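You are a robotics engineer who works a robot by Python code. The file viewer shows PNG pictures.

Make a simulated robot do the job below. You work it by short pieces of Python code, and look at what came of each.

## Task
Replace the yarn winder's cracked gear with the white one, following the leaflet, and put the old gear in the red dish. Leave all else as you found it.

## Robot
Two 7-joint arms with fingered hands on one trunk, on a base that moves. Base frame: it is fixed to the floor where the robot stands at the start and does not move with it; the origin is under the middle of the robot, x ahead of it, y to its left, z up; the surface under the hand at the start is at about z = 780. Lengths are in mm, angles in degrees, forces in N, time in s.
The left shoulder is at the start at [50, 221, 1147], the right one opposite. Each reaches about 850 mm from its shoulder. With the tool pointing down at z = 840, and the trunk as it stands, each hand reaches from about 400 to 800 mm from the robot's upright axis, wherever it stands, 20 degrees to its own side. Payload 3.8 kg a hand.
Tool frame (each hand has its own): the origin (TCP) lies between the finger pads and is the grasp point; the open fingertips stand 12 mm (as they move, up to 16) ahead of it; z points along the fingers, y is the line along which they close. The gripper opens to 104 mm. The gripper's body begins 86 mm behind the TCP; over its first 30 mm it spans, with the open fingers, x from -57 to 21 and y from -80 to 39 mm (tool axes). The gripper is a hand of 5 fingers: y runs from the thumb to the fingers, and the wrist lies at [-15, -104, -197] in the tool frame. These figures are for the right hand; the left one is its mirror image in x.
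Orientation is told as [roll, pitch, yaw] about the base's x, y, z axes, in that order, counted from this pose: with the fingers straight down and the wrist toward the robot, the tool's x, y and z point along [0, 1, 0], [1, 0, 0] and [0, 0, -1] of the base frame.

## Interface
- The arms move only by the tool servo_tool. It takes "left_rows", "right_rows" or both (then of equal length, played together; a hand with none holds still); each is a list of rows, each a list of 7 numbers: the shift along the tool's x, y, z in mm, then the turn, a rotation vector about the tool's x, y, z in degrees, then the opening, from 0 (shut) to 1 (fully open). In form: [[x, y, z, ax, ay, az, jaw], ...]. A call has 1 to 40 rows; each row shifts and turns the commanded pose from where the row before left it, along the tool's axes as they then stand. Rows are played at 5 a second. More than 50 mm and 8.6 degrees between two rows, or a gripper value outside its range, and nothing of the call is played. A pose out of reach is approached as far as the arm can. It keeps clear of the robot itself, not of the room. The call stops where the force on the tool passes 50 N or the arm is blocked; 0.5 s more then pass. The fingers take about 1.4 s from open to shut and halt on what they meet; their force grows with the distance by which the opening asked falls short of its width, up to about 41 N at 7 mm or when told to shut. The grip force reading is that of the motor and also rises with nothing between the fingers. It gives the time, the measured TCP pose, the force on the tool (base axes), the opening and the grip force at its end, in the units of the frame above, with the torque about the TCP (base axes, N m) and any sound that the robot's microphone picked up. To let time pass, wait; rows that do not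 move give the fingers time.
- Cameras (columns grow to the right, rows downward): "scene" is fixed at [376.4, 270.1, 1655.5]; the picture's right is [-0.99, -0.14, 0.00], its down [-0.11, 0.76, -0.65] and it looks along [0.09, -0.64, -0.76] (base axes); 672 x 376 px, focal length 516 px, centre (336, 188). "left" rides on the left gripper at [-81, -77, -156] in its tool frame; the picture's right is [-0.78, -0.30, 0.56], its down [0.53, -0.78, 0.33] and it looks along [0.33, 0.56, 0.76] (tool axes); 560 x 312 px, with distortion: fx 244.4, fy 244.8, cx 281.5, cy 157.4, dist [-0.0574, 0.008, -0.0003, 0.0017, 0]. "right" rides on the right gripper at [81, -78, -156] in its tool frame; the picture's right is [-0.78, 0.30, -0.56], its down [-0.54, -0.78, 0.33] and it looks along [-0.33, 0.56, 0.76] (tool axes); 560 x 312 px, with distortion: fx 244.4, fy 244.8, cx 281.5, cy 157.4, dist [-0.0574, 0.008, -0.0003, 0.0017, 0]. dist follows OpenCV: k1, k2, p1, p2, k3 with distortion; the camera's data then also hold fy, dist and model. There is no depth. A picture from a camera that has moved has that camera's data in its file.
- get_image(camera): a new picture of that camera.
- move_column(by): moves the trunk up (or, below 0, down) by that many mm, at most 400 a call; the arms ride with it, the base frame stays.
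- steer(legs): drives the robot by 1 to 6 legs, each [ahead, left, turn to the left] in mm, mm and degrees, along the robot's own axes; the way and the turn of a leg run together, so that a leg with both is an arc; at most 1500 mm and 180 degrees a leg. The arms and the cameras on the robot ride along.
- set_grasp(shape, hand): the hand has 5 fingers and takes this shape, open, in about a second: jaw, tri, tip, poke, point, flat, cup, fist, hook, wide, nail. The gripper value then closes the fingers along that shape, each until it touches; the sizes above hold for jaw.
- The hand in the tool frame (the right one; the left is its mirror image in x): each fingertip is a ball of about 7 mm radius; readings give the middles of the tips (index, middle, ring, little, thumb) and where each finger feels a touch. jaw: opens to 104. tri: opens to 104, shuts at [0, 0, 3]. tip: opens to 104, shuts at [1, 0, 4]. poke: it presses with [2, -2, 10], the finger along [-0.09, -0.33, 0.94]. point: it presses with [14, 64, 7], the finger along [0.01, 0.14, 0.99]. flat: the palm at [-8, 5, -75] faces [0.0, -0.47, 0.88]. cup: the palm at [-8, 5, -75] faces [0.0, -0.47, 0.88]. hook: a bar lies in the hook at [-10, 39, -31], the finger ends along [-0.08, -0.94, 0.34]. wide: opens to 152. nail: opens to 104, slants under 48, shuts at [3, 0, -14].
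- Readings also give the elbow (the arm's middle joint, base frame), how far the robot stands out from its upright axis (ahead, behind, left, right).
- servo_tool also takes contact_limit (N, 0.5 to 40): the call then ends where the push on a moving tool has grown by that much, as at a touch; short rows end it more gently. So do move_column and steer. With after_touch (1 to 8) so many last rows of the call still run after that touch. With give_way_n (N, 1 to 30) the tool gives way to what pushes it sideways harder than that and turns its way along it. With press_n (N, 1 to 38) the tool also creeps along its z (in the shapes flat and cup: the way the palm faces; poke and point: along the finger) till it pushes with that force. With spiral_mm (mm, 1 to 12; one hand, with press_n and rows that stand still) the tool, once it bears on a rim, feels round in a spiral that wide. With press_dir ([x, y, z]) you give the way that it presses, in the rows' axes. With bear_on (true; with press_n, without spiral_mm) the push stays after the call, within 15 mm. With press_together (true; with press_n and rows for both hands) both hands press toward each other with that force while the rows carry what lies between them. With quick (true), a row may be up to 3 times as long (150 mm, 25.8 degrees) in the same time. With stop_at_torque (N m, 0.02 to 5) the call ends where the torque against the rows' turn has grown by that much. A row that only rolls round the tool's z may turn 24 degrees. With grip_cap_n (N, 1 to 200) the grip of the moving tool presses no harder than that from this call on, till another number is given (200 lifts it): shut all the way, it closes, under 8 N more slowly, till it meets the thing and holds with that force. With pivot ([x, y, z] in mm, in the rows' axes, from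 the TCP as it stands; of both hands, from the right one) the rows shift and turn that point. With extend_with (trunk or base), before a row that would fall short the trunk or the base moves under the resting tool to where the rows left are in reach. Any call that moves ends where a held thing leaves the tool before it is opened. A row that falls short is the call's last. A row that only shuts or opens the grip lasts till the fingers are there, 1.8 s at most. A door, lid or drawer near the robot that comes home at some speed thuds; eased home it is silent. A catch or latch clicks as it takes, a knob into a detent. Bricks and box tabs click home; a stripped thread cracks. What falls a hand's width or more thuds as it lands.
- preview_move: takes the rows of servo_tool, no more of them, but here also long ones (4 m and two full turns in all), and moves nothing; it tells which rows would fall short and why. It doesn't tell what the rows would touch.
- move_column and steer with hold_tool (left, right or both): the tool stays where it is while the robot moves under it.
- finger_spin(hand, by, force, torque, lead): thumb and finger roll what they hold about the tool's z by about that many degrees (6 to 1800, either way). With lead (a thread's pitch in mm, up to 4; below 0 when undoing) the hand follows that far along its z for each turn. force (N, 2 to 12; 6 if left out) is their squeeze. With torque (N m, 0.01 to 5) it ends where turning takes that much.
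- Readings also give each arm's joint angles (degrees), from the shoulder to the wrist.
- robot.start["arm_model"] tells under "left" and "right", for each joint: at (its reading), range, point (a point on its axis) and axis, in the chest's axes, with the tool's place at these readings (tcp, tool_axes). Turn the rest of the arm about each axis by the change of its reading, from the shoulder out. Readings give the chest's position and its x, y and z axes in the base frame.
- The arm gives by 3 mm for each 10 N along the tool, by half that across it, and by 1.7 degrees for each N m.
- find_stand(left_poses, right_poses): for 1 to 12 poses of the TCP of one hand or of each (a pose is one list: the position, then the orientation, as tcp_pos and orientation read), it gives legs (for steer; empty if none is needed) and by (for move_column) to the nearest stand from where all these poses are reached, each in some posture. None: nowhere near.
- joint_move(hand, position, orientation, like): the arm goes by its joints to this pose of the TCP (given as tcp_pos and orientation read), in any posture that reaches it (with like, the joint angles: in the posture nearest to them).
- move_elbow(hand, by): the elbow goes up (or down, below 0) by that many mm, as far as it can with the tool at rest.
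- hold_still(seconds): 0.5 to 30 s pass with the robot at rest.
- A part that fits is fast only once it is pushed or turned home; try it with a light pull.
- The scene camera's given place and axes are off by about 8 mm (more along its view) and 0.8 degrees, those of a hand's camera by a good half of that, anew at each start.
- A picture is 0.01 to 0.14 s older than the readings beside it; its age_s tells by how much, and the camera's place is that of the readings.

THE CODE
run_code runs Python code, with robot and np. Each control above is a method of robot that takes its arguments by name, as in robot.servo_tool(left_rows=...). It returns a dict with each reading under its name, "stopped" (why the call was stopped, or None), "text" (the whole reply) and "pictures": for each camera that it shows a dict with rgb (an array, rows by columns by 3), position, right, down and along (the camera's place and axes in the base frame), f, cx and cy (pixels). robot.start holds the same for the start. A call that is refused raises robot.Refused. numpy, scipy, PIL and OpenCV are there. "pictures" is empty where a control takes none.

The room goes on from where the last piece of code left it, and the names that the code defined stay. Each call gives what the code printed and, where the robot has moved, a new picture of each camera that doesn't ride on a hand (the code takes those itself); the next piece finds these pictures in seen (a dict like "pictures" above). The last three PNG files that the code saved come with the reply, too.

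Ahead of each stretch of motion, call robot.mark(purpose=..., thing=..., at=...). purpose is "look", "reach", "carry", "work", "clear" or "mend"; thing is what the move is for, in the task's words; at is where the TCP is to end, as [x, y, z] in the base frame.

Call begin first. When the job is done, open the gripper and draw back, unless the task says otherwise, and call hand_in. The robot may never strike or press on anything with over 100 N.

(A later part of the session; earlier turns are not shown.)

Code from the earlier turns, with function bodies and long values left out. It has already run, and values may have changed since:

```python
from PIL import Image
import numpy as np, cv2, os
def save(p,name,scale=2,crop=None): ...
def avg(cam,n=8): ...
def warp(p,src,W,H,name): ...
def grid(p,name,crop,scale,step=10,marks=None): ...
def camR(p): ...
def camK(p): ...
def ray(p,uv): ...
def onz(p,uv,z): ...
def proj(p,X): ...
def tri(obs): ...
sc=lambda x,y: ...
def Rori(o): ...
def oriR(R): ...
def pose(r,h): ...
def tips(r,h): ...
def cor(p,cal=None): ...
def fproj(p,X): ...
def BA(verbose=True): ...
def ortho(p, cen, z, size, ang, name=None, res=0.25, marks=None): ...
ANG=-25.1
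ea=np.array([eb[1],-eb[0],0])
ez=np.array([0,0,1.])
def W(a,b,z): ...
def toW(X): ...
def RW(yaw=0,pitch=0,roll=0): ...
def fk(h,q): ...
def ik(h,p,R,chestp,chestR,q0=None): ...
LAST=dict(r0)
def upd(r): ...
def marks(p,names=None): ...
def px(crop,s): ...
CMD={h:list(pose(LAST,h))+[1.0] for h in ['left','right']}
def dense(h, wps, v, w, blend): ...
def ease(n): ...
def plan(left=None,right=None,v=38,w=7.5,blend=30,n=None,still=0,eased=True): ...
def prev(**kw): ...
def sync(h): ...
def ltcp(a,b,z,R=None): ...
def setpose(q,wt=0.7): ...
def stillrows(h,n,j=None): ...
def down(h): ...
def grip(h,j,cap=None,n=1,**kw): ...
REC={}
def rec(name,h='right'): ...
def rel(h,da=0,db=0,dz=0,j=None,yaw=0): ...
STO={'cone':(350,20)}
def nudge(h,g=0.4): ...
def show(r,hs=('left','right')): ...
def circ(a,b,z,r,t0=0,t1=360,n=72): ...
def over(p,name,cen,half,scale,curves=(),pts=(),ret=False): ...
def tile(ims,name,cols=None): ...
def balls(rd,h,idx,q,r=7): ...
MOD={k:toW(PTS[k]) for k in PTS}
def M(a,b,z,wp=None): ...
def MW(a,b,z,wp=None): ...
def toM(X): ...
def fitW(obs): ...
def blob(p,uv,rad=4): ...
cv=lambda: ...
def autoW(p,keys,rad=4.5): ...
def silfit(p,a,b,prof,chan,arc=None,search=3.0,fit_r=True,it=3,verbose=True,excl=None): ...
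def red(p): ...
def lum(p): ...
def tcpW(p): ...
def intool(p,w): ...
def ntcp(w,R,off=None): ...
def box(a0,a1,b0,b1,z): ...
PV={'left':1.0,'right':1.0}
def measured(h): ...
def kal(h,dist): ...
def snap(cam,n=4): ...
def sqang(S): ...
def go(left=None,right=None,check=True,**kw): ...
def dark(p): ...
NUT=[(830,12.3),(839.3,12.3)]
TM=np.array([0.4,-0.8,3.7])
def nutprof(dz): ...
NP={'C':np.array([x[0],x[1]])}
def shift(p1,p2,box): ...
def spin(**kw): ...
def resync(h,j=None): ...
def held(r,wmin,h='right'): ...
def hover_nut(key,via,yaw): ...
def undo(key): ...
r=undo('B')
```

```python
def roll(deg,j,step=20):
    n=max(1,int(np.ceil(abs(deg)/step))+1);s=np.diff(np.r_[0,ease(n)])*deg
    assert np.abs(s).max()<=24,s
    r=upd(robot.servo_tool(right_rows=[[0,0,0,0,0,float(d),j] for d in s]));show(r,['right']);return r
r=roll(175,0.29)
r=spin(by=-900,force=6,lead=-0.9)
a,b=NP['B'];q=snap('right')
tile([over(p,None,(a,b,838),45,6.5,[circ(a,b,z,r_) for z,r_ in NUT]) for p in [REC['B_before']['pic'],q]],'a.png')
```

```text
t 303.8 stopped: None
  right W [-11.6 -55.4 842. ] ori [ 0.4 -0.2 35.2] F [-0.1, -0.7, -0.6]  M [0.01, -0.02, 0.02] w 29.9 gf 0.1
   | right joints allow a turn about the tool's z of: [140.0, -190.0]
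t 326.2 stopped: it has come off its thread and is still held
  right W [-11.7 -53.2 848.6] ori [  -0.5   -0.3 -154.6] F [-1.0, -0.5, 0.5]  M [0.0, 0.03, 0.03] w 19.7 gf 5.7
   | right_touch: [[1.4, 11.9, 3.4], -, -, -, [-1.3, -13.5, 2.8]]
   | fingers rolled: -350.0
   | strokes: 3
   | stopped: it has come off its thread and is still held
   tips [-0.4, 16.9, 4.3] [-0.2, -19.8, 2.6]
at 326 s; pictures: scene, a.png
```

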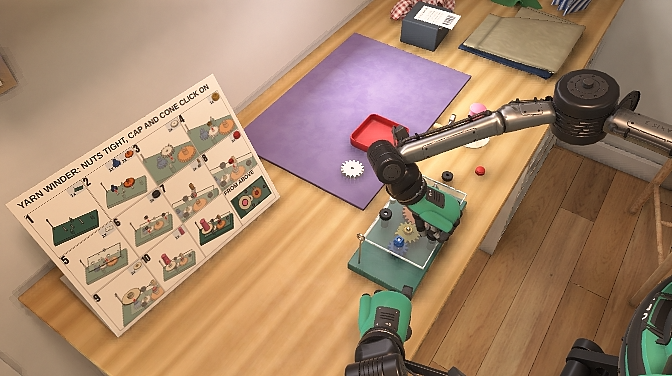

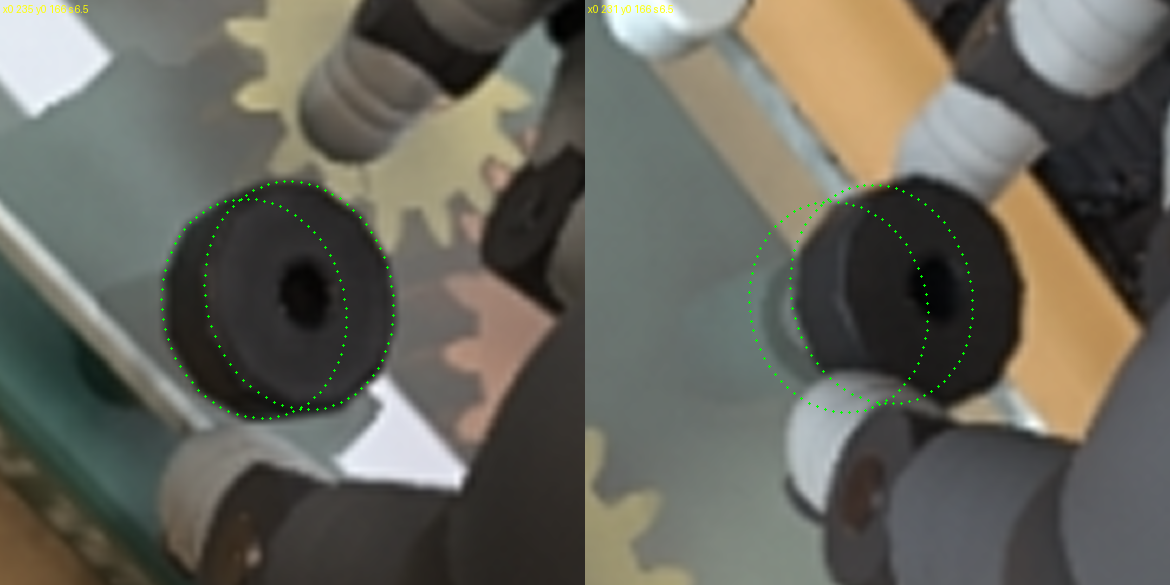

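```python
resync('right',0.0)
robot.mark(purpose='carry',thing='nut B',at=W(190,-55,794).tolist())
r=go(right=[rel('right',dz=20,yaw=-15),(W(20,-55,880),RW(125)),(W(120,-55,875),RW(65)),(W(188,-55,850),RW(38)),(W(190,-55,803),RW(35))],v=28,w=8.2,blend=14,grip_cap_n=5);held(r,15)
r=go(right=[rel('right',dz=-14)],v=1.6,eased=False,contact_limit=2)
rec('B_down');print(r['right_fingertips'])
over(REC['B_down']['pic'],'b.png',(190,-55,790),45,6)
robot.mark(purpose='clear',thing='nut B',at=W(185,-50,860).tolist())
r=go(right=[rel('right',j=0.35)],n=1,quiet=True,filt=False)
rec('B_rel')
qA=hover_nut('A',[rel('right',dz=50),(W(140,-30,885),)],20)
```

```text
t 331.4 stopped: None
  right W [190.9 -55.7 803.1] ori [ 0.1  0.  35.1] F [0.5, 0.3, 0.0]  M [-0.02, 0.01, -0.02] w 21.4 gf 4.7
   | right_touch: [[0.7, 11.9, 4.5], -, -, -, [0.3, -12.8, 2.7]]
   | right joints allow a turn about the tool's z of: [0.0, -160.0]
   meas-cmd right [ 0.9 -0.7  0.1] [-0.06, 0.08, 0.1]
   est right [190.6 -55.7 802.8]
t 333.7 stopped: stopped in row 9 (right hand): the force on the tool changed by as much as was asked; the commanded pose now lies on the row's line, as far along as the tool got
  right W [190.2 -54.5 793. ] ori [ 0.1  0.  35.2] F [0.4, 0.3, 1.8]  M [0.0, -0.01, -0.01] w 20.8 gf 5.3
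   | right_touch: [[1.4, 12.4, 4.0], -, -, -, [0.0, -13.7, 2.8]]
   | right joints allow a turn about the tool's z of: [0.0, -160.0]
   meas-cmd right [-0.4  1.2  0. ] [0.04, -0.04, 0.12]
[[-0.5, 16.4, 4.3], [-9.4, -2.7, -57.1], [-24.4, -4.2, -63.6], [-36.6, -5.3, -69.3], [0.4, -18.9, 3.1]]
t 336.0 stopped: stopped in row 2 (right hand): the held thing left the tool; the commanded pose is now the measured one
  right W [191.4 -55.1 791.6] ori [ 0.1  0.  35.2] F [0.3, -0.3, 0.5]  M [0.0, -0.03, -0.04] w 36.8 gf 0.2
   | right joints allow a turn about the tool's z of: [0.0, -160.0]
   meas-cmd right [ 0.9  0.6 -1.4] [0.04, -0.04, 0.12]
  fit right [-18.64, 45.29, -3.43] n 48 mad 0.81
pred [-15.8  49.3 856. ] in tool [113.7 202.9 -42.9]
at 336 s; pictures: scene, b.png, a.png
```

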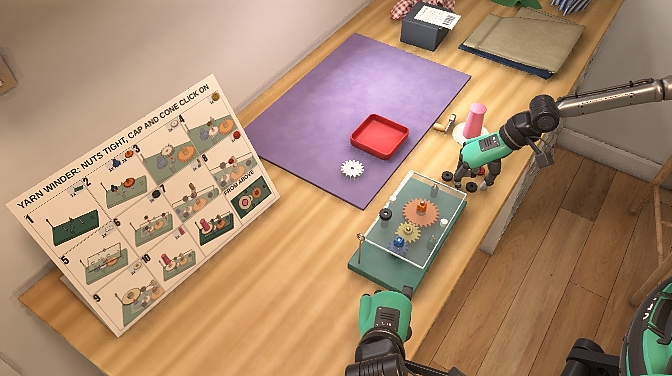

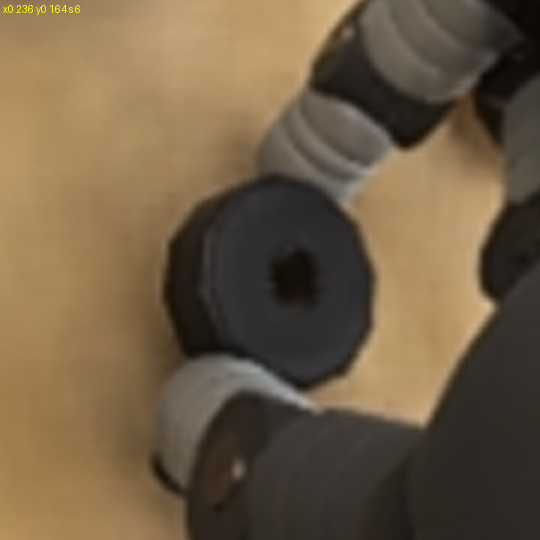

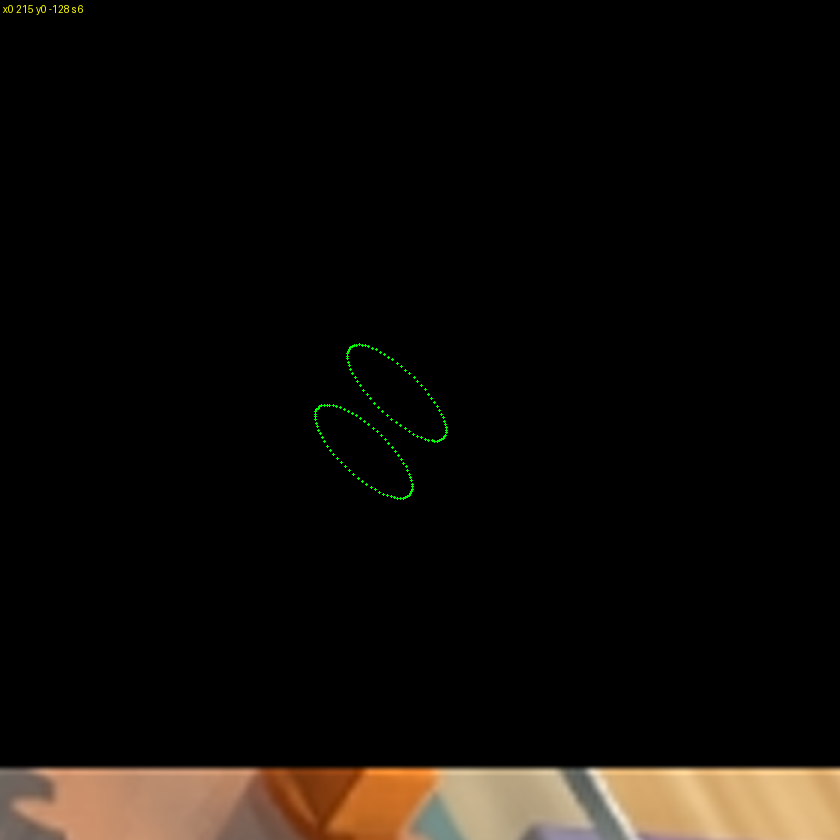

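```python
resync('right',0.35)
q=snap('right');over(q,'b.png',(190,-55,790),45,6);print(LAST['right_joint angles'])
qA=hover_nut('A',[rel('right',dz=50),(W(140,-30,885),)],20)
```

```text
[86.7, 77.0, -103.1, 106.6, 89.7, -31.3, -14.9]
t 339.0 stopped: None
  right W [-16.1  50.2 861.2] ori [-0.2  0.3 20.3] F [-1.0, -0.7, -0.3]  M [0.01, -0.01, 0.0] w 36.8 gf 0.1
   | right joints allow a turn about the tool's z of: [150.0, -110.0]
   meas-cmd right [-0.5  0.   1.5] [-0.21, -0.29, 0.3]
   est right [-16.   49.7 860.8]
  fit right [-14.33, 50.14, 0.09] n 104 mad 0.19
pred [-15.8  49.3 856. ] in tool [-1.6 -0.1 25.8]
at 339 s; pictures: scene, b.png, a.png
```

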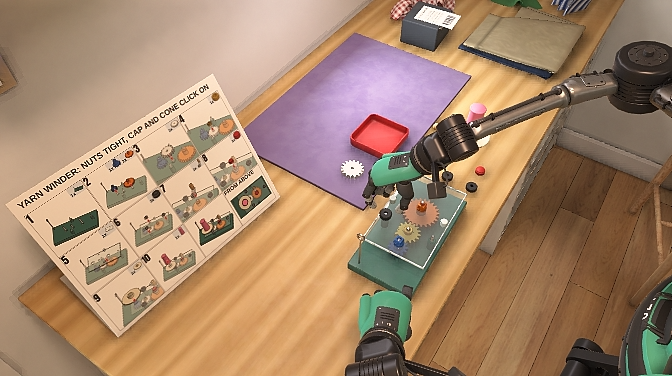

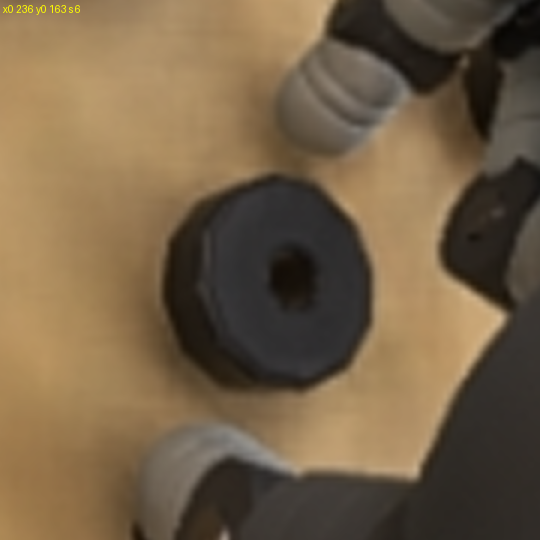

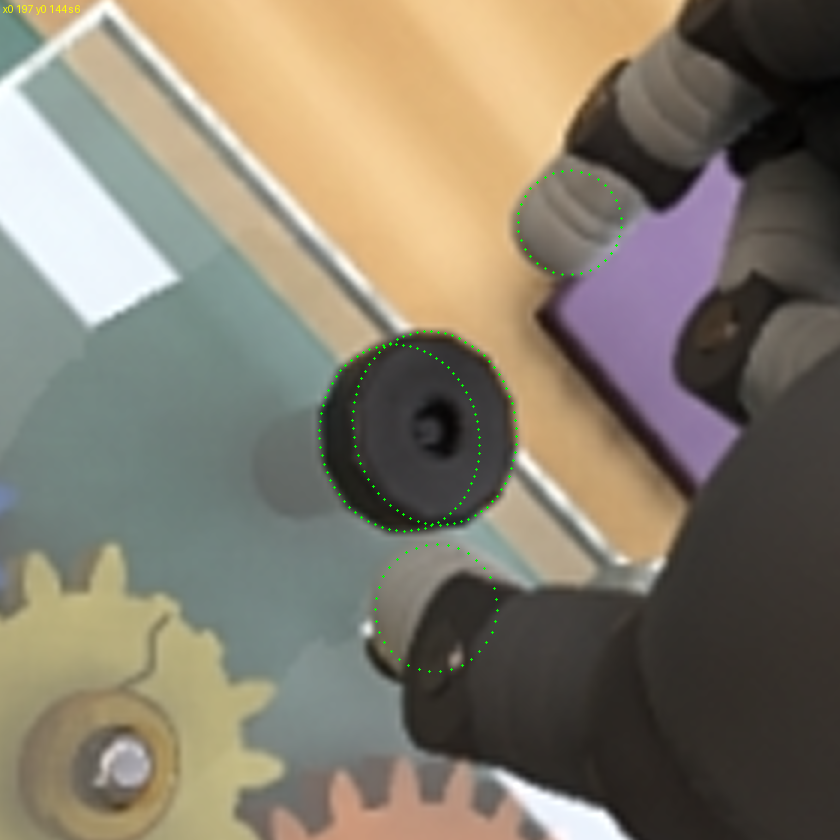

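```python
a,b=NP['A'];R=RW(-15)
r=go(right=[(ntcp((a,b,850),RW(-10),TM),RW(-10),0.33),(ntcp((a,b,836.2),R,TM),R,0.32)],v=8,blend=4)
rec('A_before')
robot.mark(purpose='work',thing='nut A (undo)',at=CMD['right'][0].tolist())
r=spin(by=-120,force=8,torque=0.5,lead=-0.9)
yaw=(LAST['right_orientation'][2]-ANG)
if yaw>10: r=roll(yaw+15,0.28)
r=spin(by=-1200,force=6,lead=-0.9)
q=snap('right')
tile([over(p,None,(a,b,838),45,6.5,[circ(a,b,z,r_) for z,r_ in NUT]) for p in [REC['A_before']['pic'],q]],'a.png')
```

```text
t 341.1 stopped: None
  right W [-13.6  51.4 839. ] ori [  0.1   0.  -15. ] F [-0.6, 0.1, 0.1]  M [-0.01, -0.01, 0.02] w 33.3 gf 0.1
   | right joints allow a turn about the tool's z of: [110.0, -140.0]
   meas-cmd right [ 0.2  0.6 -0.9] [0.03, 0.1, 0.0]
   est right [-13.7  51.2 839.3]
t 352.3 stopped: None
  right W [-17.1  49.5 839.1] ori [ -0.4  -0.4 104.7] F [0.8, 0.5, -0.7] [0.41, 0.41, -0.28] M [0.0, 0.03, -0.01] w 28.5 gf 0.0
   | fingers rolled: -120.0
   | strokes: 2
   tips [-0.1, 22.0, 4.1] [0.0, -23.4, 2.8]
t 354.3 stopped: None
  right W [-16.2  48.4 840.8] ori [  0.5  -0.3 -15.1] F [-0.8, -0.3, -0.6]  M [0.03, -0.01, -0.02] w 28.5 gf 0.1
   | right joints allow a turn about the tool's z of: [110.0, -150.0]
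t 420.5 stopped: None
  right W [-14.5  49.2 843.8] ori [ -1.   -1.3 115.3] F [0.3, 0.3, 0.0] [0.58, -0.02, 0.17] M [0.02, -0.03, 0.01] w 28.6 gf 0.1
   | fingers rolled: -850.0
   | strokes: 6
   tips [0.5, 22.9, 3.8] [0.0, -23.4, 2.8]
at 421 s; pictures: scene, a.png
```

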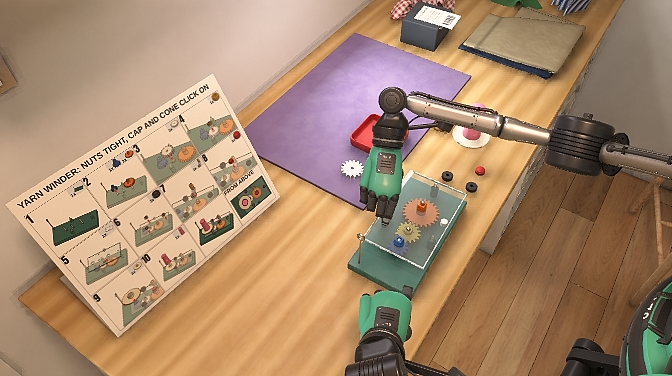

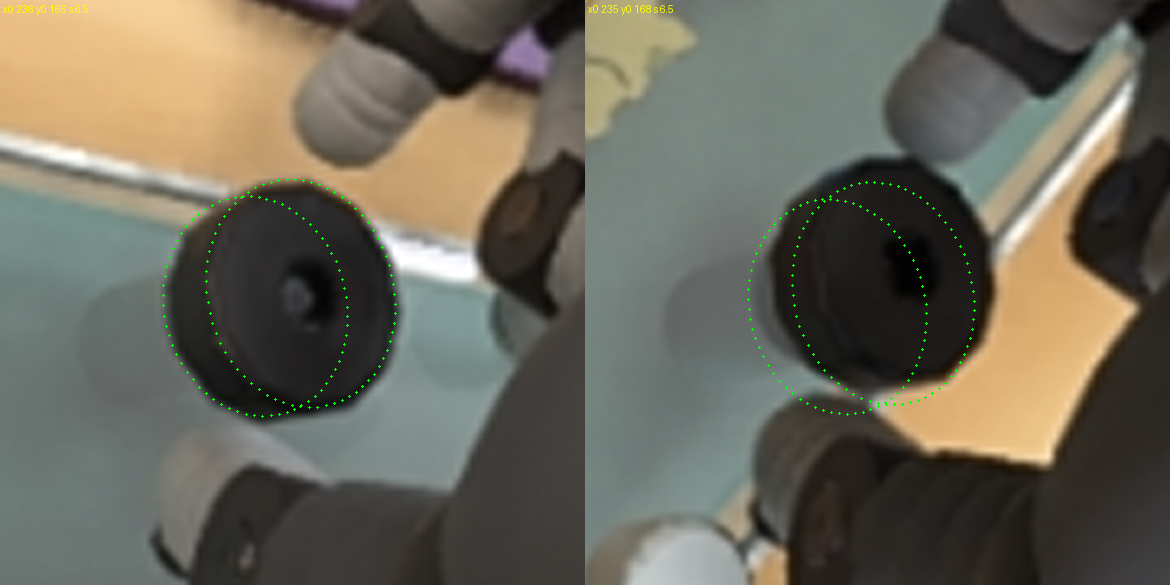

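```python
r=roll(115,0.29)
r=spin(by=-500,force=6,lead=-0.9)
q=snap('right')
tile([over(p,None,(a,b,838),45,6.5,[circ(a,b,z,r_) for z,r_ in NUT]) for p in [REC['A_before']['pic'],q]],'a.png')
```

```text
t 422.3 stopped: None
  right W [-14.9  49.5 844.1] ori [ 2.  -0.6  0.4] F [-0.5, 0.0, 0.2]  M [-0.02, -0.01, 0.01] w 28.6 gf 0.1
   | right joints allow a turn about the tool's z of: [80.0, -130.0]
t 442.3 stopped: it has come off its thread and is still held
  right W [-15.   48.4 849.8] ori [ -0.9  -1.4 110.4] F [-0.6, -0.4, -0.5]  M [-0.02, 0.04, -0.01] w 23.4 gf 5.9
   | right_touch: [[-0.4, 12.3, 4.3], -, -, -, [0.1, -13.5, 3.7]]
   | fingers rolled: -230.0
   | strokes: 3
   | stopped: it has come off its thread and is still held
   tips [0.6, 16.9, 4.2] [0.3, -18.7, 3.2]
at 442 s; pictures: scene, a.png
```

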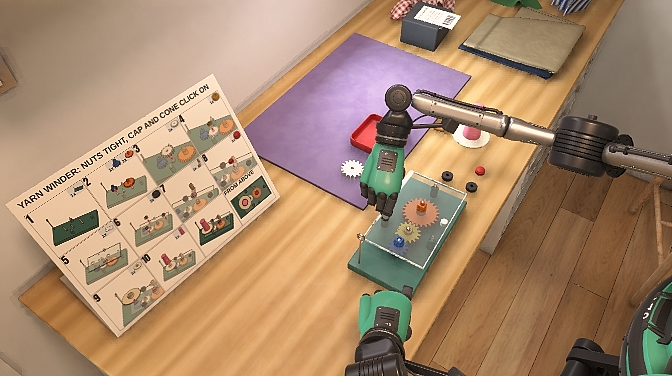

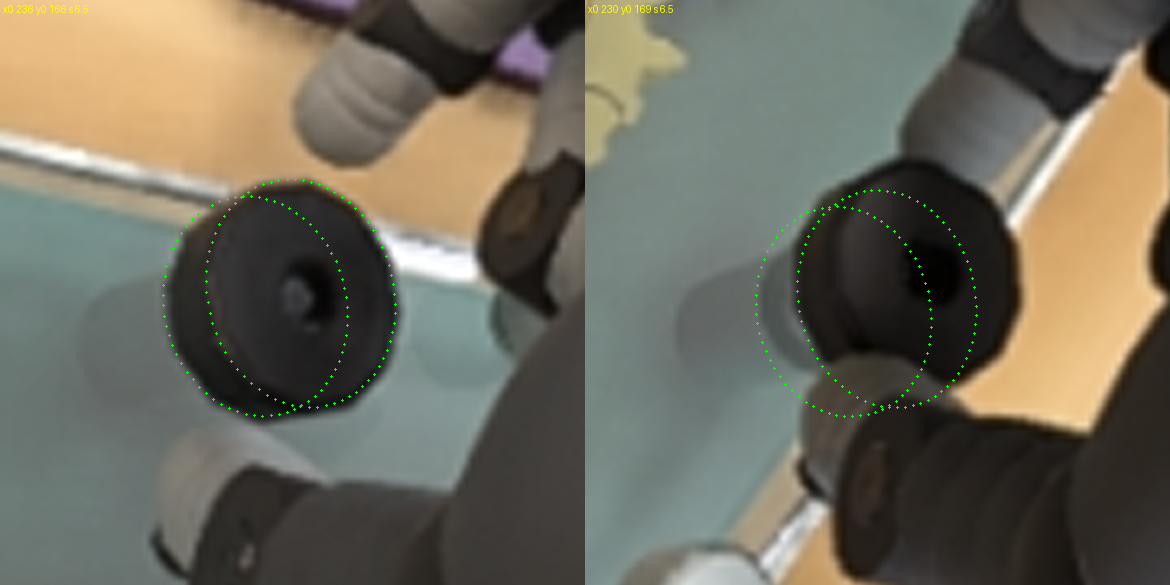

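```python
def release(h,j,n=2):
    r=upd(robot.servo_tool(**{h+'_rows':stillrows(h,n,j)}))
    if r.get('stopped'): print('release:',r['stopped']);resync(h,j)
    return r
resync('right',0.0)
robot.mark(purpose='carry',thing='nut A',at=W(188,62,794).tolist())
r=go(right=[rel('right',dz=24,yaw=-12),(W(60,55,885),RW(60)),(W(186,62,865),RW(25)),(W(188,62,803),RW(25))],v=28,w=8.2,blend=16,grip_cap_n=5);held(r,15)
r=go(right=[rel('right',dz=-14)],v=1.6,eased=False,contact_limit=2)
rec('A_down');print(r['right_fingertips'])
robot.mark(purpose='clear',thing='nut A',at=W(185,60,860).tolist())
release('right',0.35);rec('A_rel')
over(REC['A_rel']['pic'],'b.png',(188,62,790),45,6)
HS=np.array([[-15,-104,-197,48],[-15,-65,-158,42],[-15,-45,-138,38],[0,-15,-112,28],[-32,-15,-112,28],[5,15,-88,20],[-15,15,-88,20],[-38,10,-85,20],[8,30,-75,13],[4,42,-32,10],[1,32,-8,8],[0,22,4,7],[-10,32,-35,11],[-27,30,-38,11],[-45,25,-45,11],[5,-35,-85,20],[3,-38,-50,16],[0,-30,-15,10],[0,-22,3,7],[88,-88,-170,32],[50,-80,-165,12]],float)
def sph(h,p,R):
    S=HS.copy()
    if h=='left': S[:,0]*=-1
    return np.c_[p+S[:,:3]@R.T,S[:,3]]
def gap(pl,Rl,pr,Rr):
    A=sph('left',pl,Rl);B=sph('right',pr,Rr)
    return (np.linalg.norm(A[:,None,:3]-B[None,:,:3],axis=2)-A[:,None,3]-B[None,:,3]).min()
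kf=MW(20.2,51.3,840);kn=MW(20.2,-62.1,840)
cp=np.array(LAST['chest position']);cR=np.array(LAST['chest axes']).T
for name,(pl,pr) in {'L far':(kf,kn),'L near':(kn,kf)}.items():
    print(name)
    for yl in [-30,-45,-60,-75,-90]: print(yl,[round(gap(pl,RW(yl),pr,RW(yr))) for yr in [15,30,45,60,75,90]])
    for yl,yr in [(-45,45),(-60,45),(-75,60)]:
        print('  margins',yl,yr,[[round(ik(h,p+d,RW(y),cp,cR)[2]) for d in [0*ez,85*ez,-300*ea+85*ez,-300*ea-42*ez]] for h,p,y in [('left',pl,yl),('right',pr,yr)]])
```

```text
t 445.8 stopped: None
  right W [189.1  62.3 801.8] ori [ 0.  -0.1 25. ] F [-0.2, -0.6, 0.4]  M [-0.02, 0.0, 0.0] w 20.7 gf 5.6
   | right_touch: [[-0.9, 12.2, 4.3], -, -, -, [-0.2, -14.2, 3.7]]
   | right joints allow a turn about the tool's z of: [160.0, -70.0]
   meas-cmd right [ 1.1  0.3 -1.2] [0.09, 0.04, 0.0]
   est right [188.8  62.1 801.8]
t 448.0 stopped: stopped in row 8 (right hand): the force on the tool changed by as much as was asked; the commanded pose now lies on the row's line, as far along as the tool got
  right W [187.8  62.9 794.8] ori [-0.1 -0.1 25. ] F [-0.4, 0.1, 0.6]  M [0.01, 0.0, 0.03] w 21.7 gf 4.2
   | right_touch: [[0.4, 12.3, 3.5], -, -, -, [0.0, -13.5, 3.3]]
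   | right joints allow a turn about the tool's z of: [150.0, -70.0]
   meas-cmd right [-1.   0.8  0. ] [0.08, -0.13, -0.01]
[[-0.3, 15.7, 3.9], [-8.4, -3.0, -57.1], [-26.3, -5.1, -64.3], [-36.7, -5.3, -69.8], [-1.0, -18.5, 3.2]]
L far
-30 [-24, -29, -32, -34, -33, -29]
-45 [-17, -15, -12, -10, -8, -6]
-60 [8, 13, 15, 16, 17, 18]
-75 [33, 36, 38, 34, 30, 27]
-90 [50, 43, 35, 30, 30, 32]
  margins -45 45 [[32, 34, 42, 48], [27, 24, 33, 31]]
  margins -60 45 [[32, 34, 48, 55], [27, 24, 33, 31]]
  margins -75 60 [[30, 31, 44, 51], [33, 29, 34, 32]]
L near
-30 [-14, -30, -21, 5, 29, 41]
-45 [-30, -37, -19, 9, 31, 34]
-60 [-46, -42, -17, 11, 31, 31]
-75 [-60, -41, -15, 12, 26, 32]
-90 [-59, -36, -12, 12, 24, 29]
  margins -45 45 [[39, 40, 15, 22], [55, 52, 23, 20]]
  margins -60 45 [[40, 41, 20, 27], [55, 52, 23, 20]]
  margins -75 60 [[40, 41, 27, 33], [53, 48, 22, 18]]
at 450 s; pictures: scene, b.png
```

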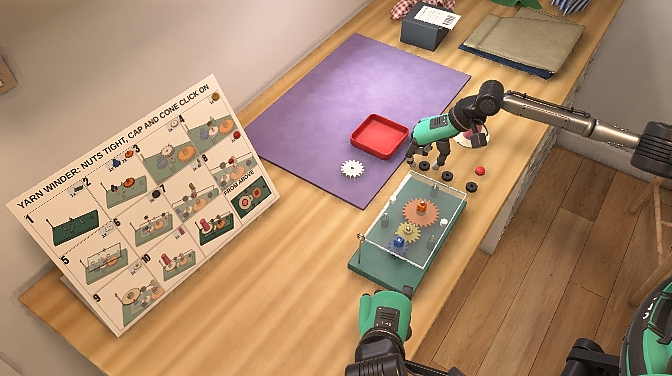

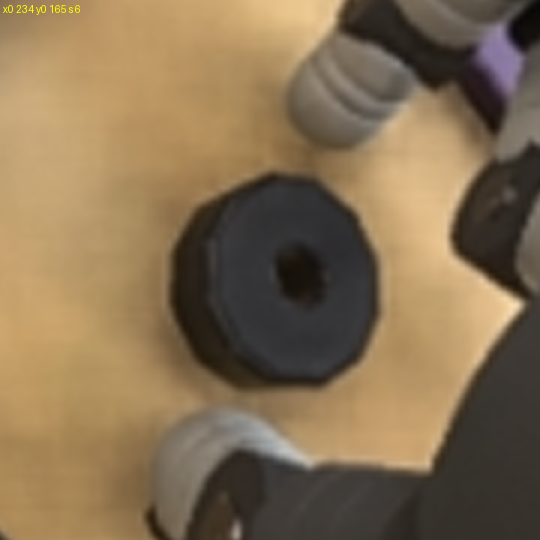

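```python
resync('left')
robot.mark(purpose='reach',thing='clear cover (both knobs)',at=MW(20.2,-62.1,840).tolist())
r=upd(robot.set_grasp(shape='tip',hand='left'));CMD['left'][2]=1.0;print(r['left_fingertips'])
TML=np.array([-0.4,-0.8,3.7])
RLk=RW(-83);RRk=RW(30)
cf=M(20.2,51.3,858);cn=M(20.2,-62.1,858)
Lw=[(W(-190,-50,925),RW(-75,-5),0.6),(W(-60,30,935),RLk,0.3),(ntcp((cf[0]-4,cf[1],885),RLk,TML),RLk,0.27),(ntcp(cf,RLk,TML),RLk,0.27)]
Rw=[rel('right',dz=50),(W(150,20,885),),(ntcp((cn[0]+6,cn[1],880),RRk,TM),RRk,0.27),(ntcp(cn,RRk,TM),RRk,0.27)]
r=go(left=Lw,right=Rw,v=30,blend=22)
print(r['left_fingertips'],r['right_fingertips'])
PK={c_:snap(c_) for c_ in ['left','right']}
KN=[(826,7),(840.7,7)]
tile([over(PK[h],None,(c_[0],c_[1],838),60,7,[circ(c_[0],c_[1],z,r_) for z,r_ in KN]+balls(LAST,h,[0,4],PK[h],6.7)) for h,c_ in [('left',cf),('right',cn)]],'a.png')
tile([Image.fromarray(PK[h]['rgb']).resize((980,546)) for h in PK],'b.png')
```

```text
[[-1.1, 55.8, 2.9], [8.9, -4.4, -48.4], [24.9, -6.4, -56.0], [35.6, -9.9, -61.8], [-1.4, -55.8, 3.1]]
t 454.1 stopped: None
  left W [ 25.9  57.6 861.1] ori [ -0.2   0.1 -83. ] F [-0.4, 0.0, 0.5]  M [-0.02, 0.02, -0.04] w 26.8 gf 0.0
  right W [ 29.4 -56.9 859.5] ori [ 0.  -0.1 30. ] F [-0.6, -1.2, 0.1]  M [0.01, 0.02, 0.02] w 27.6 gf 0.1
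   | left joints allow a turn about the tool's z of: [20.0, -120.0]
   | right joints allow a turn about the tool's z of: [70.0, -140.0]
   meas-cmd left [-0.1  1.1 -0.6] [-0.21, 0.07, 0.0]
   meas-cmd right [-0.1 -0.5 -2.2] [0.09, 0.05, 0.0]
   est left [ 26.3  57.  861.1]
   est right [ 28.9 -56.4 860. ]
[[-0.3, 21.0, 4.0], [8.9, -3.9, -47.1], [24.7, -7.3, -54.9], [36.4, -8.1, -61.4], [-0.4, -21.8, 3.1]] [[0.1, 20.6, 3.9], [-7.6, -3.7, -48.0], [-25.1, -7.0, -55.9], [-35.3, -7.8, -62.4], [-0.4, -23.3, 2.0]]
at 454 s; pictures: scene, a.png, b.png
```

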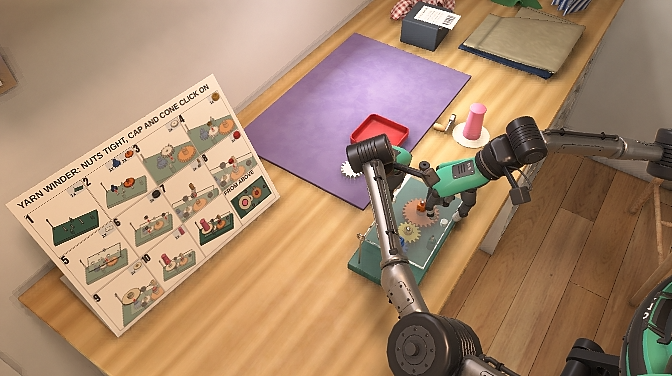

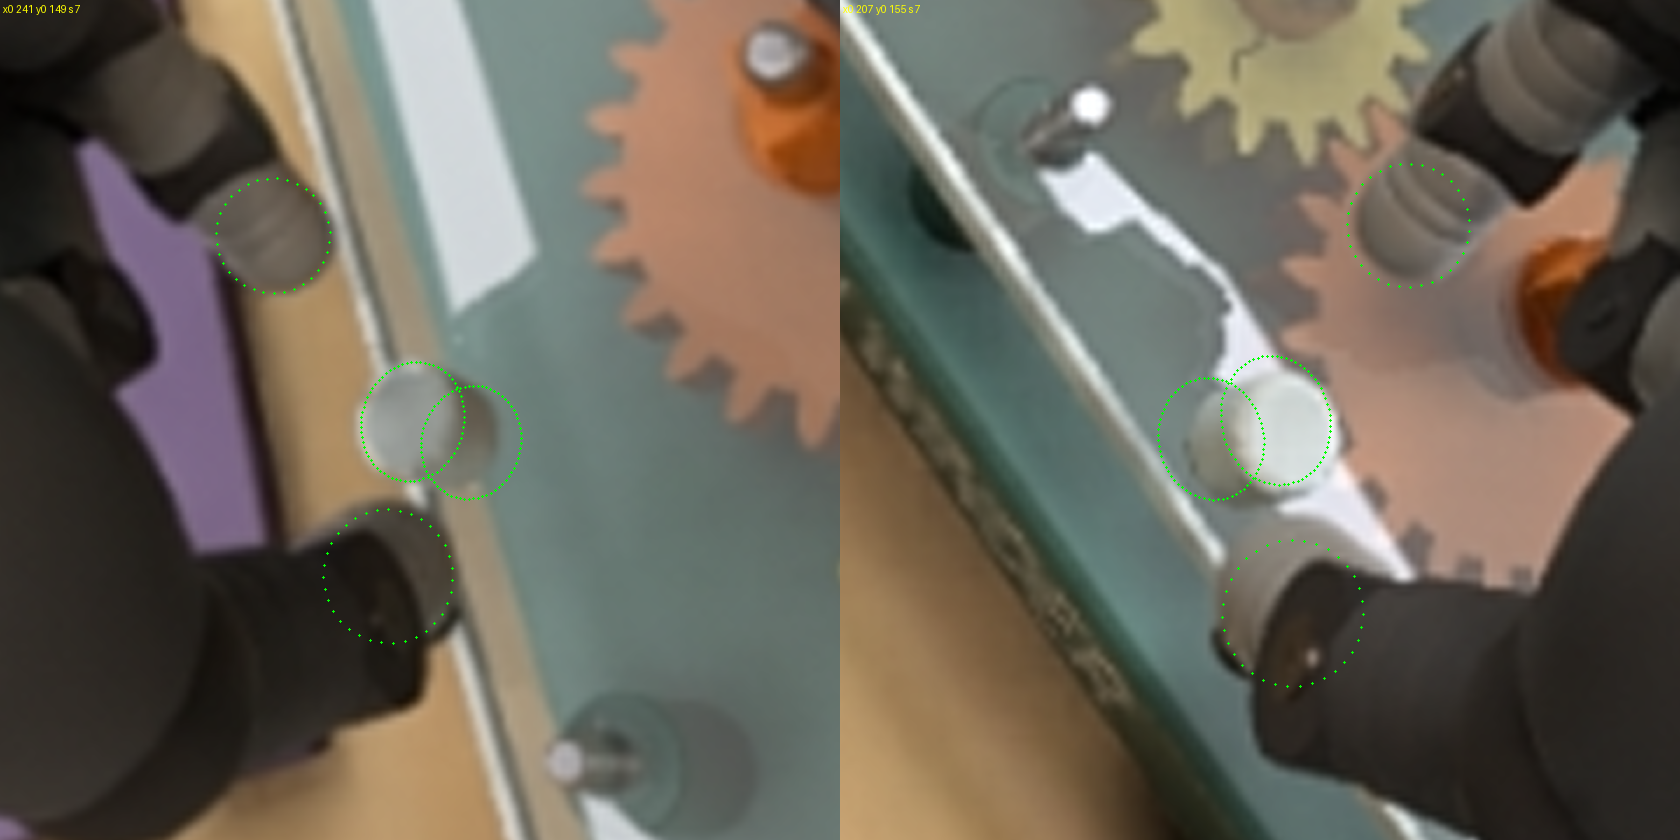

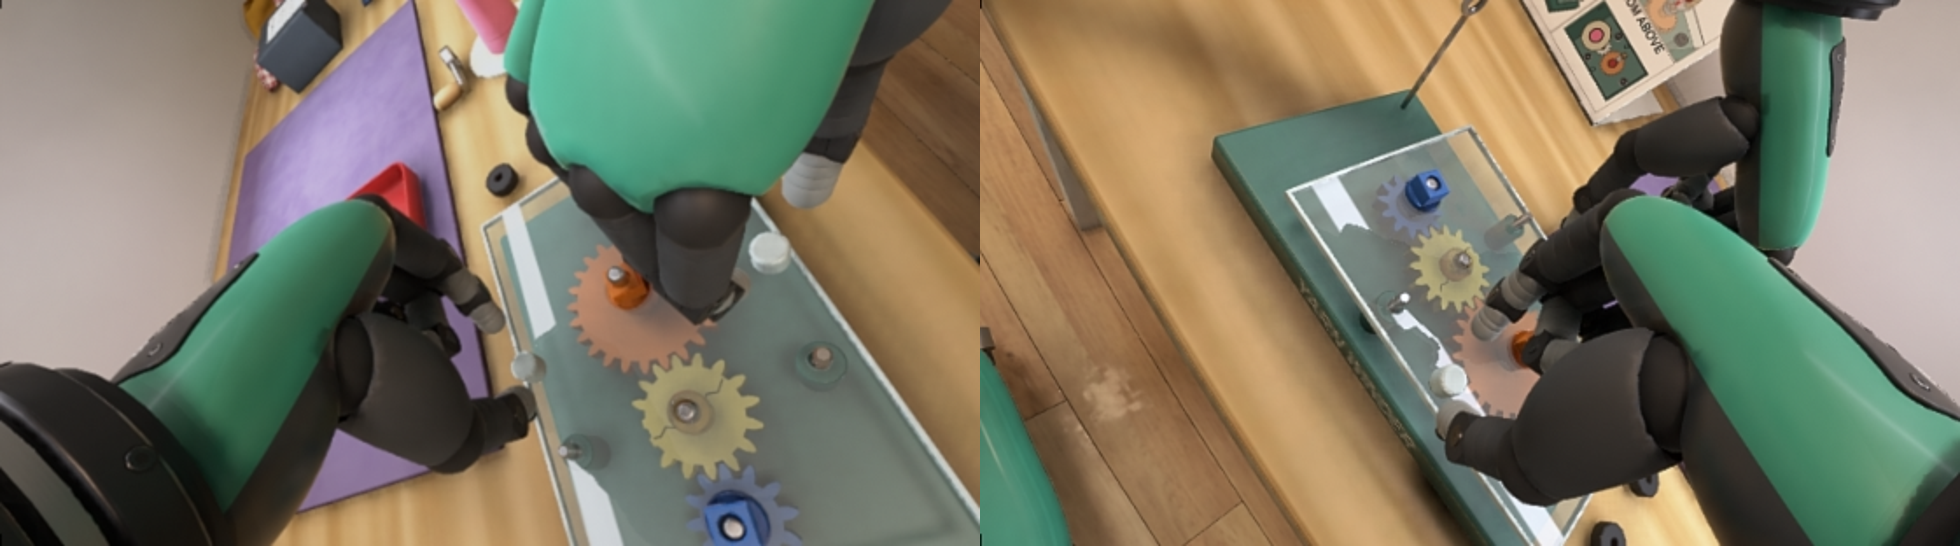

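```python
kl=toW(onz(cor(PK['left']),px((241,149),7)(409,420),840.7));kr=toW(onz(cor(PK['right']),px((207,155),7)(1283-840,430),840.7))
print(kl,kr,np.linalg.norm(kl-kr),intool(PK['left'],kl),intool(PK['right'],kr))
TML=np.array([-0.3,-0.5,3.6]);TM=np.array([0.2,-1.0,3.4])
r=go(left=[(ntcp((kl[0],kl[1],836),CMD['left'][1],TML),None,0.24)],right=[(ntcp((kr[0],kr[1],836),CMD['right'][1],TM),None,0.24)],v=7)
PK2={c_:snap(c_) for c_ in ['left','right']}
KN=[(830.5,7),(840.7,7)]
tile([over(PK2[h],None,(c_[0],c_[1],838),40,10,[circ(c_[0],c_[1],z,r_) for z,r_ in KN]+balls(LAST,h,[0,4],PK2[h],6.7)) for h,c_ in [('left',kl),('right',kr)]],'a.png')
print(r['left_fingertips'],r['right_fingertips'])
```

```text
[ 25.5  56.4 840.7] [ 30.9 -57.3 840.7] 113.8348280639556 [-0.5 -0.9 20.4] [-1.2 -1.8 19.3]
t 455.3 stopped: None
  left W [ 25.7  58.2 840.3] ori [ -0.2   0.  -83. ] F [0.5, -0.7, 0.0]  M [-0.03, 0.01, 0.0] w 24.5 gf 0.0
  right W [ 31.7 -55.6 839.4] ori [ 0.  0. 30.] F [0.6, -0.8, 0.9]  M [-0.02, -0.02, 0.02] w 24.7 gf 0.1
   | left_touch: [[-2.3, 22.3, 12.6], -, -, -, -]
   | right_touch: [[2.4, 22.1, 13.5], -, -, -, -]
   | left joints allow a turn about the tool's z of: [20.0, -120.0]
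   | right joints allow a turn about the tool's z of: [70.0, -150.0]
   meas-cmd left [-0.2  1.5  0.7] [-0.06, -0.04, 0.01]
   meas-cmd right [ 1.1  0.7 -0. ] [-0.03, -0.05, 0.02]
   est left [ 25.7  57.1 839.8]
   est right [ 30.8 -56.  839.4]
[[0.6, 19.1, 4.1], [8.9, -3.9, -47.1], [24.7, -7.3, -54.9], [36.4, -8.1, -61.4], [-0.3, -20.9, 2.9]] [[0.6, 19.5, 3.7], [-7.6, -3.7, -48.0], [-25.1, -7.0, -55.9], [-35.3, -7.8, -62.4], [0.0, -20.8, 3.5]]
at 455 s; pictures: scene, a.png
```

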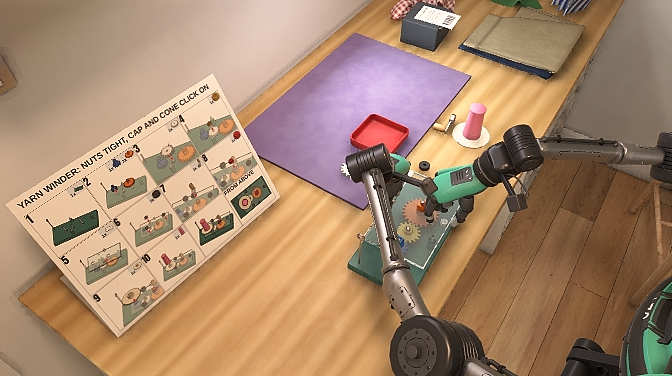

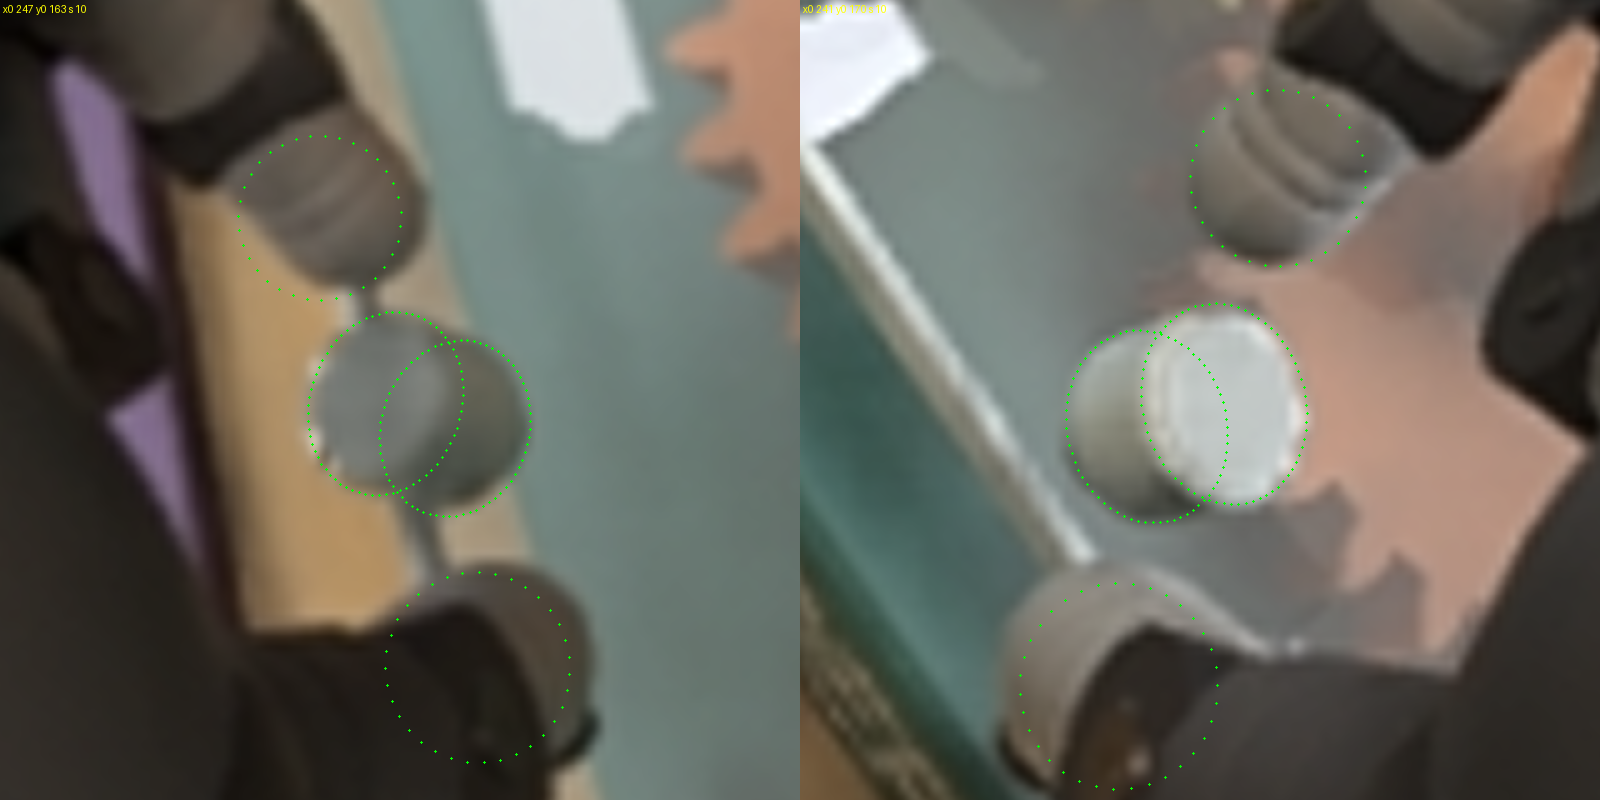

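```python
r=go(left=[rel('left',dz=0.7,j=0.2)],right=[rel('right',dz=0.9,j=0.2)],n=1,quiet=True,filt=False,grip_cap_n=6)
r=upd(robot.servo_tool(left_rows=stillrows('left',5,0),right_rows=stillrows('right',5,0),grip_cap_n=6));show(r);print(r['left_fingertips'],r['right_fingertips'])
COV0={h:[np.copy(x) for x in CMD[h]] for h in CMD}
rec('cov_on')
robot.mark(purpose='carry',thing='clear cover',at=W(-270,-57,800).tolist())
r=go(left=[rel('left',dz=8)],right=[rel('right',dz=8)],v=2,contact_limit=4,filt=False,still=2)
print(r['left_fingertips'],r['right_fingertips'])
rec('cov_8')
def crop(p,box,s): return Image.fromarray(p['rgb'][box[1]:box[3],box[0]:box[2]]).resize((int((box[2]-box[0])*s),int((box[3]-box[1])*s)),Image.BICUBIC)
tile([crop(REC[k][c_],bx,6) for k in ['cov_on','cov_8'] for c_,bx in [('other',(230,165,370,275)),('pic',(190,140,330,250))]],'a.png',2)
```

```text
t 458.1 stopped: None
  left W [ 25.5  56.2 839. ] ori [ -0.2   0.  -82.9] F [-0.7, 1.2, -0.8] [-1.0, 0.58, 0.02] M [-0.01, 0.0, 0.02] w 16.5 gf 6.0
  right W [ 29.9 -55.1 840.5] ori [ 0.1 -0.1 29.9] F [1.9, -0.5, -0.2] [1.01, -0.42, -0.02] M [-0.03, -0.02, -0.03] w 10.4 gf 5.8
   | left_touch: [[-1.1, 8.0, 2.6], -, -, -, [-0.6, -6.2, 1.9]]
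   | right_touch: [[2.0, 3.9, 3.5], -, -, -, [1.7, -9.0, 3.4]]
   | left joints allow a turn about the tool's z of: [20.0, -120.0]
   | right joints allow a turn about the tool's z of: [70.0, -150.0]
[[-1.1, 12.1, 3.7], [9.2, -3.0, -58.9], [24.4, -5.1, -65.1], [36.5, -5.6, -69.7], [-0.8, -11.9, 2.1]] [[2.5, 9.2, 4.1], [-8.1, -3.4, -58.1], [-24.9, -5.9, -65.7], [-36.9, -6.5, -70.3], [0.1, -15.3, 2.6]]
t 459.9 stopped: None
  left W [ 24.9  56.3 848.7] ori [ -0.2   0.  -82.9] F [-1.7, 0.5, 0.1] [-1.34, 0.64, -0.61] M [0.02, 0.02, -0.01] w 16.5 gf 6.5
  right W [ 30.4 -55.1 847.9] ori [ 0.1 -0.1 29.9] F [1.2, -0.8, -0.3] [1.82, -0.86, -0.37] M [0.01, -0.01, -0.03] w 10.1 gf 5.7
   | left_touch: [[-1.2, 8.2, 2.9], -, -, -, [-0.4, -6.4, 1.7]]
   | right_touch: [[1.9, 3.6, 4.9], -, -, -, [1.4, -8.8, 3.2]]
   | left joints allow a turn about the tool's z of: [20.0, -120.0]
   | right joints allow a turn about the tool's z of: [70.0, -150.0]
   meas-cmd left [-0.9 -0.8  0.2] [-0.05, -0.01, 0.09]
   meas-cmd right [-0.4  0.9 -0.4] [0.03, 0.06, -0.07]
[[-1.1, 12.1, 3.7], [9.2, -3.0, -58.9], [24.4, -5.1, -65.1], [36.5, -5.6, -69.7], [-0.8, -11.9, 2.1]] [[2.5, 9.2, 4.1], [-8.2, -1.9, -58.0], [-25.3, -5.4, -65.2], [-36.9, -6.5, -70.3], [0.1, -15.3, 2.6]]
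at 460 s; pictures: scene, a.png
```

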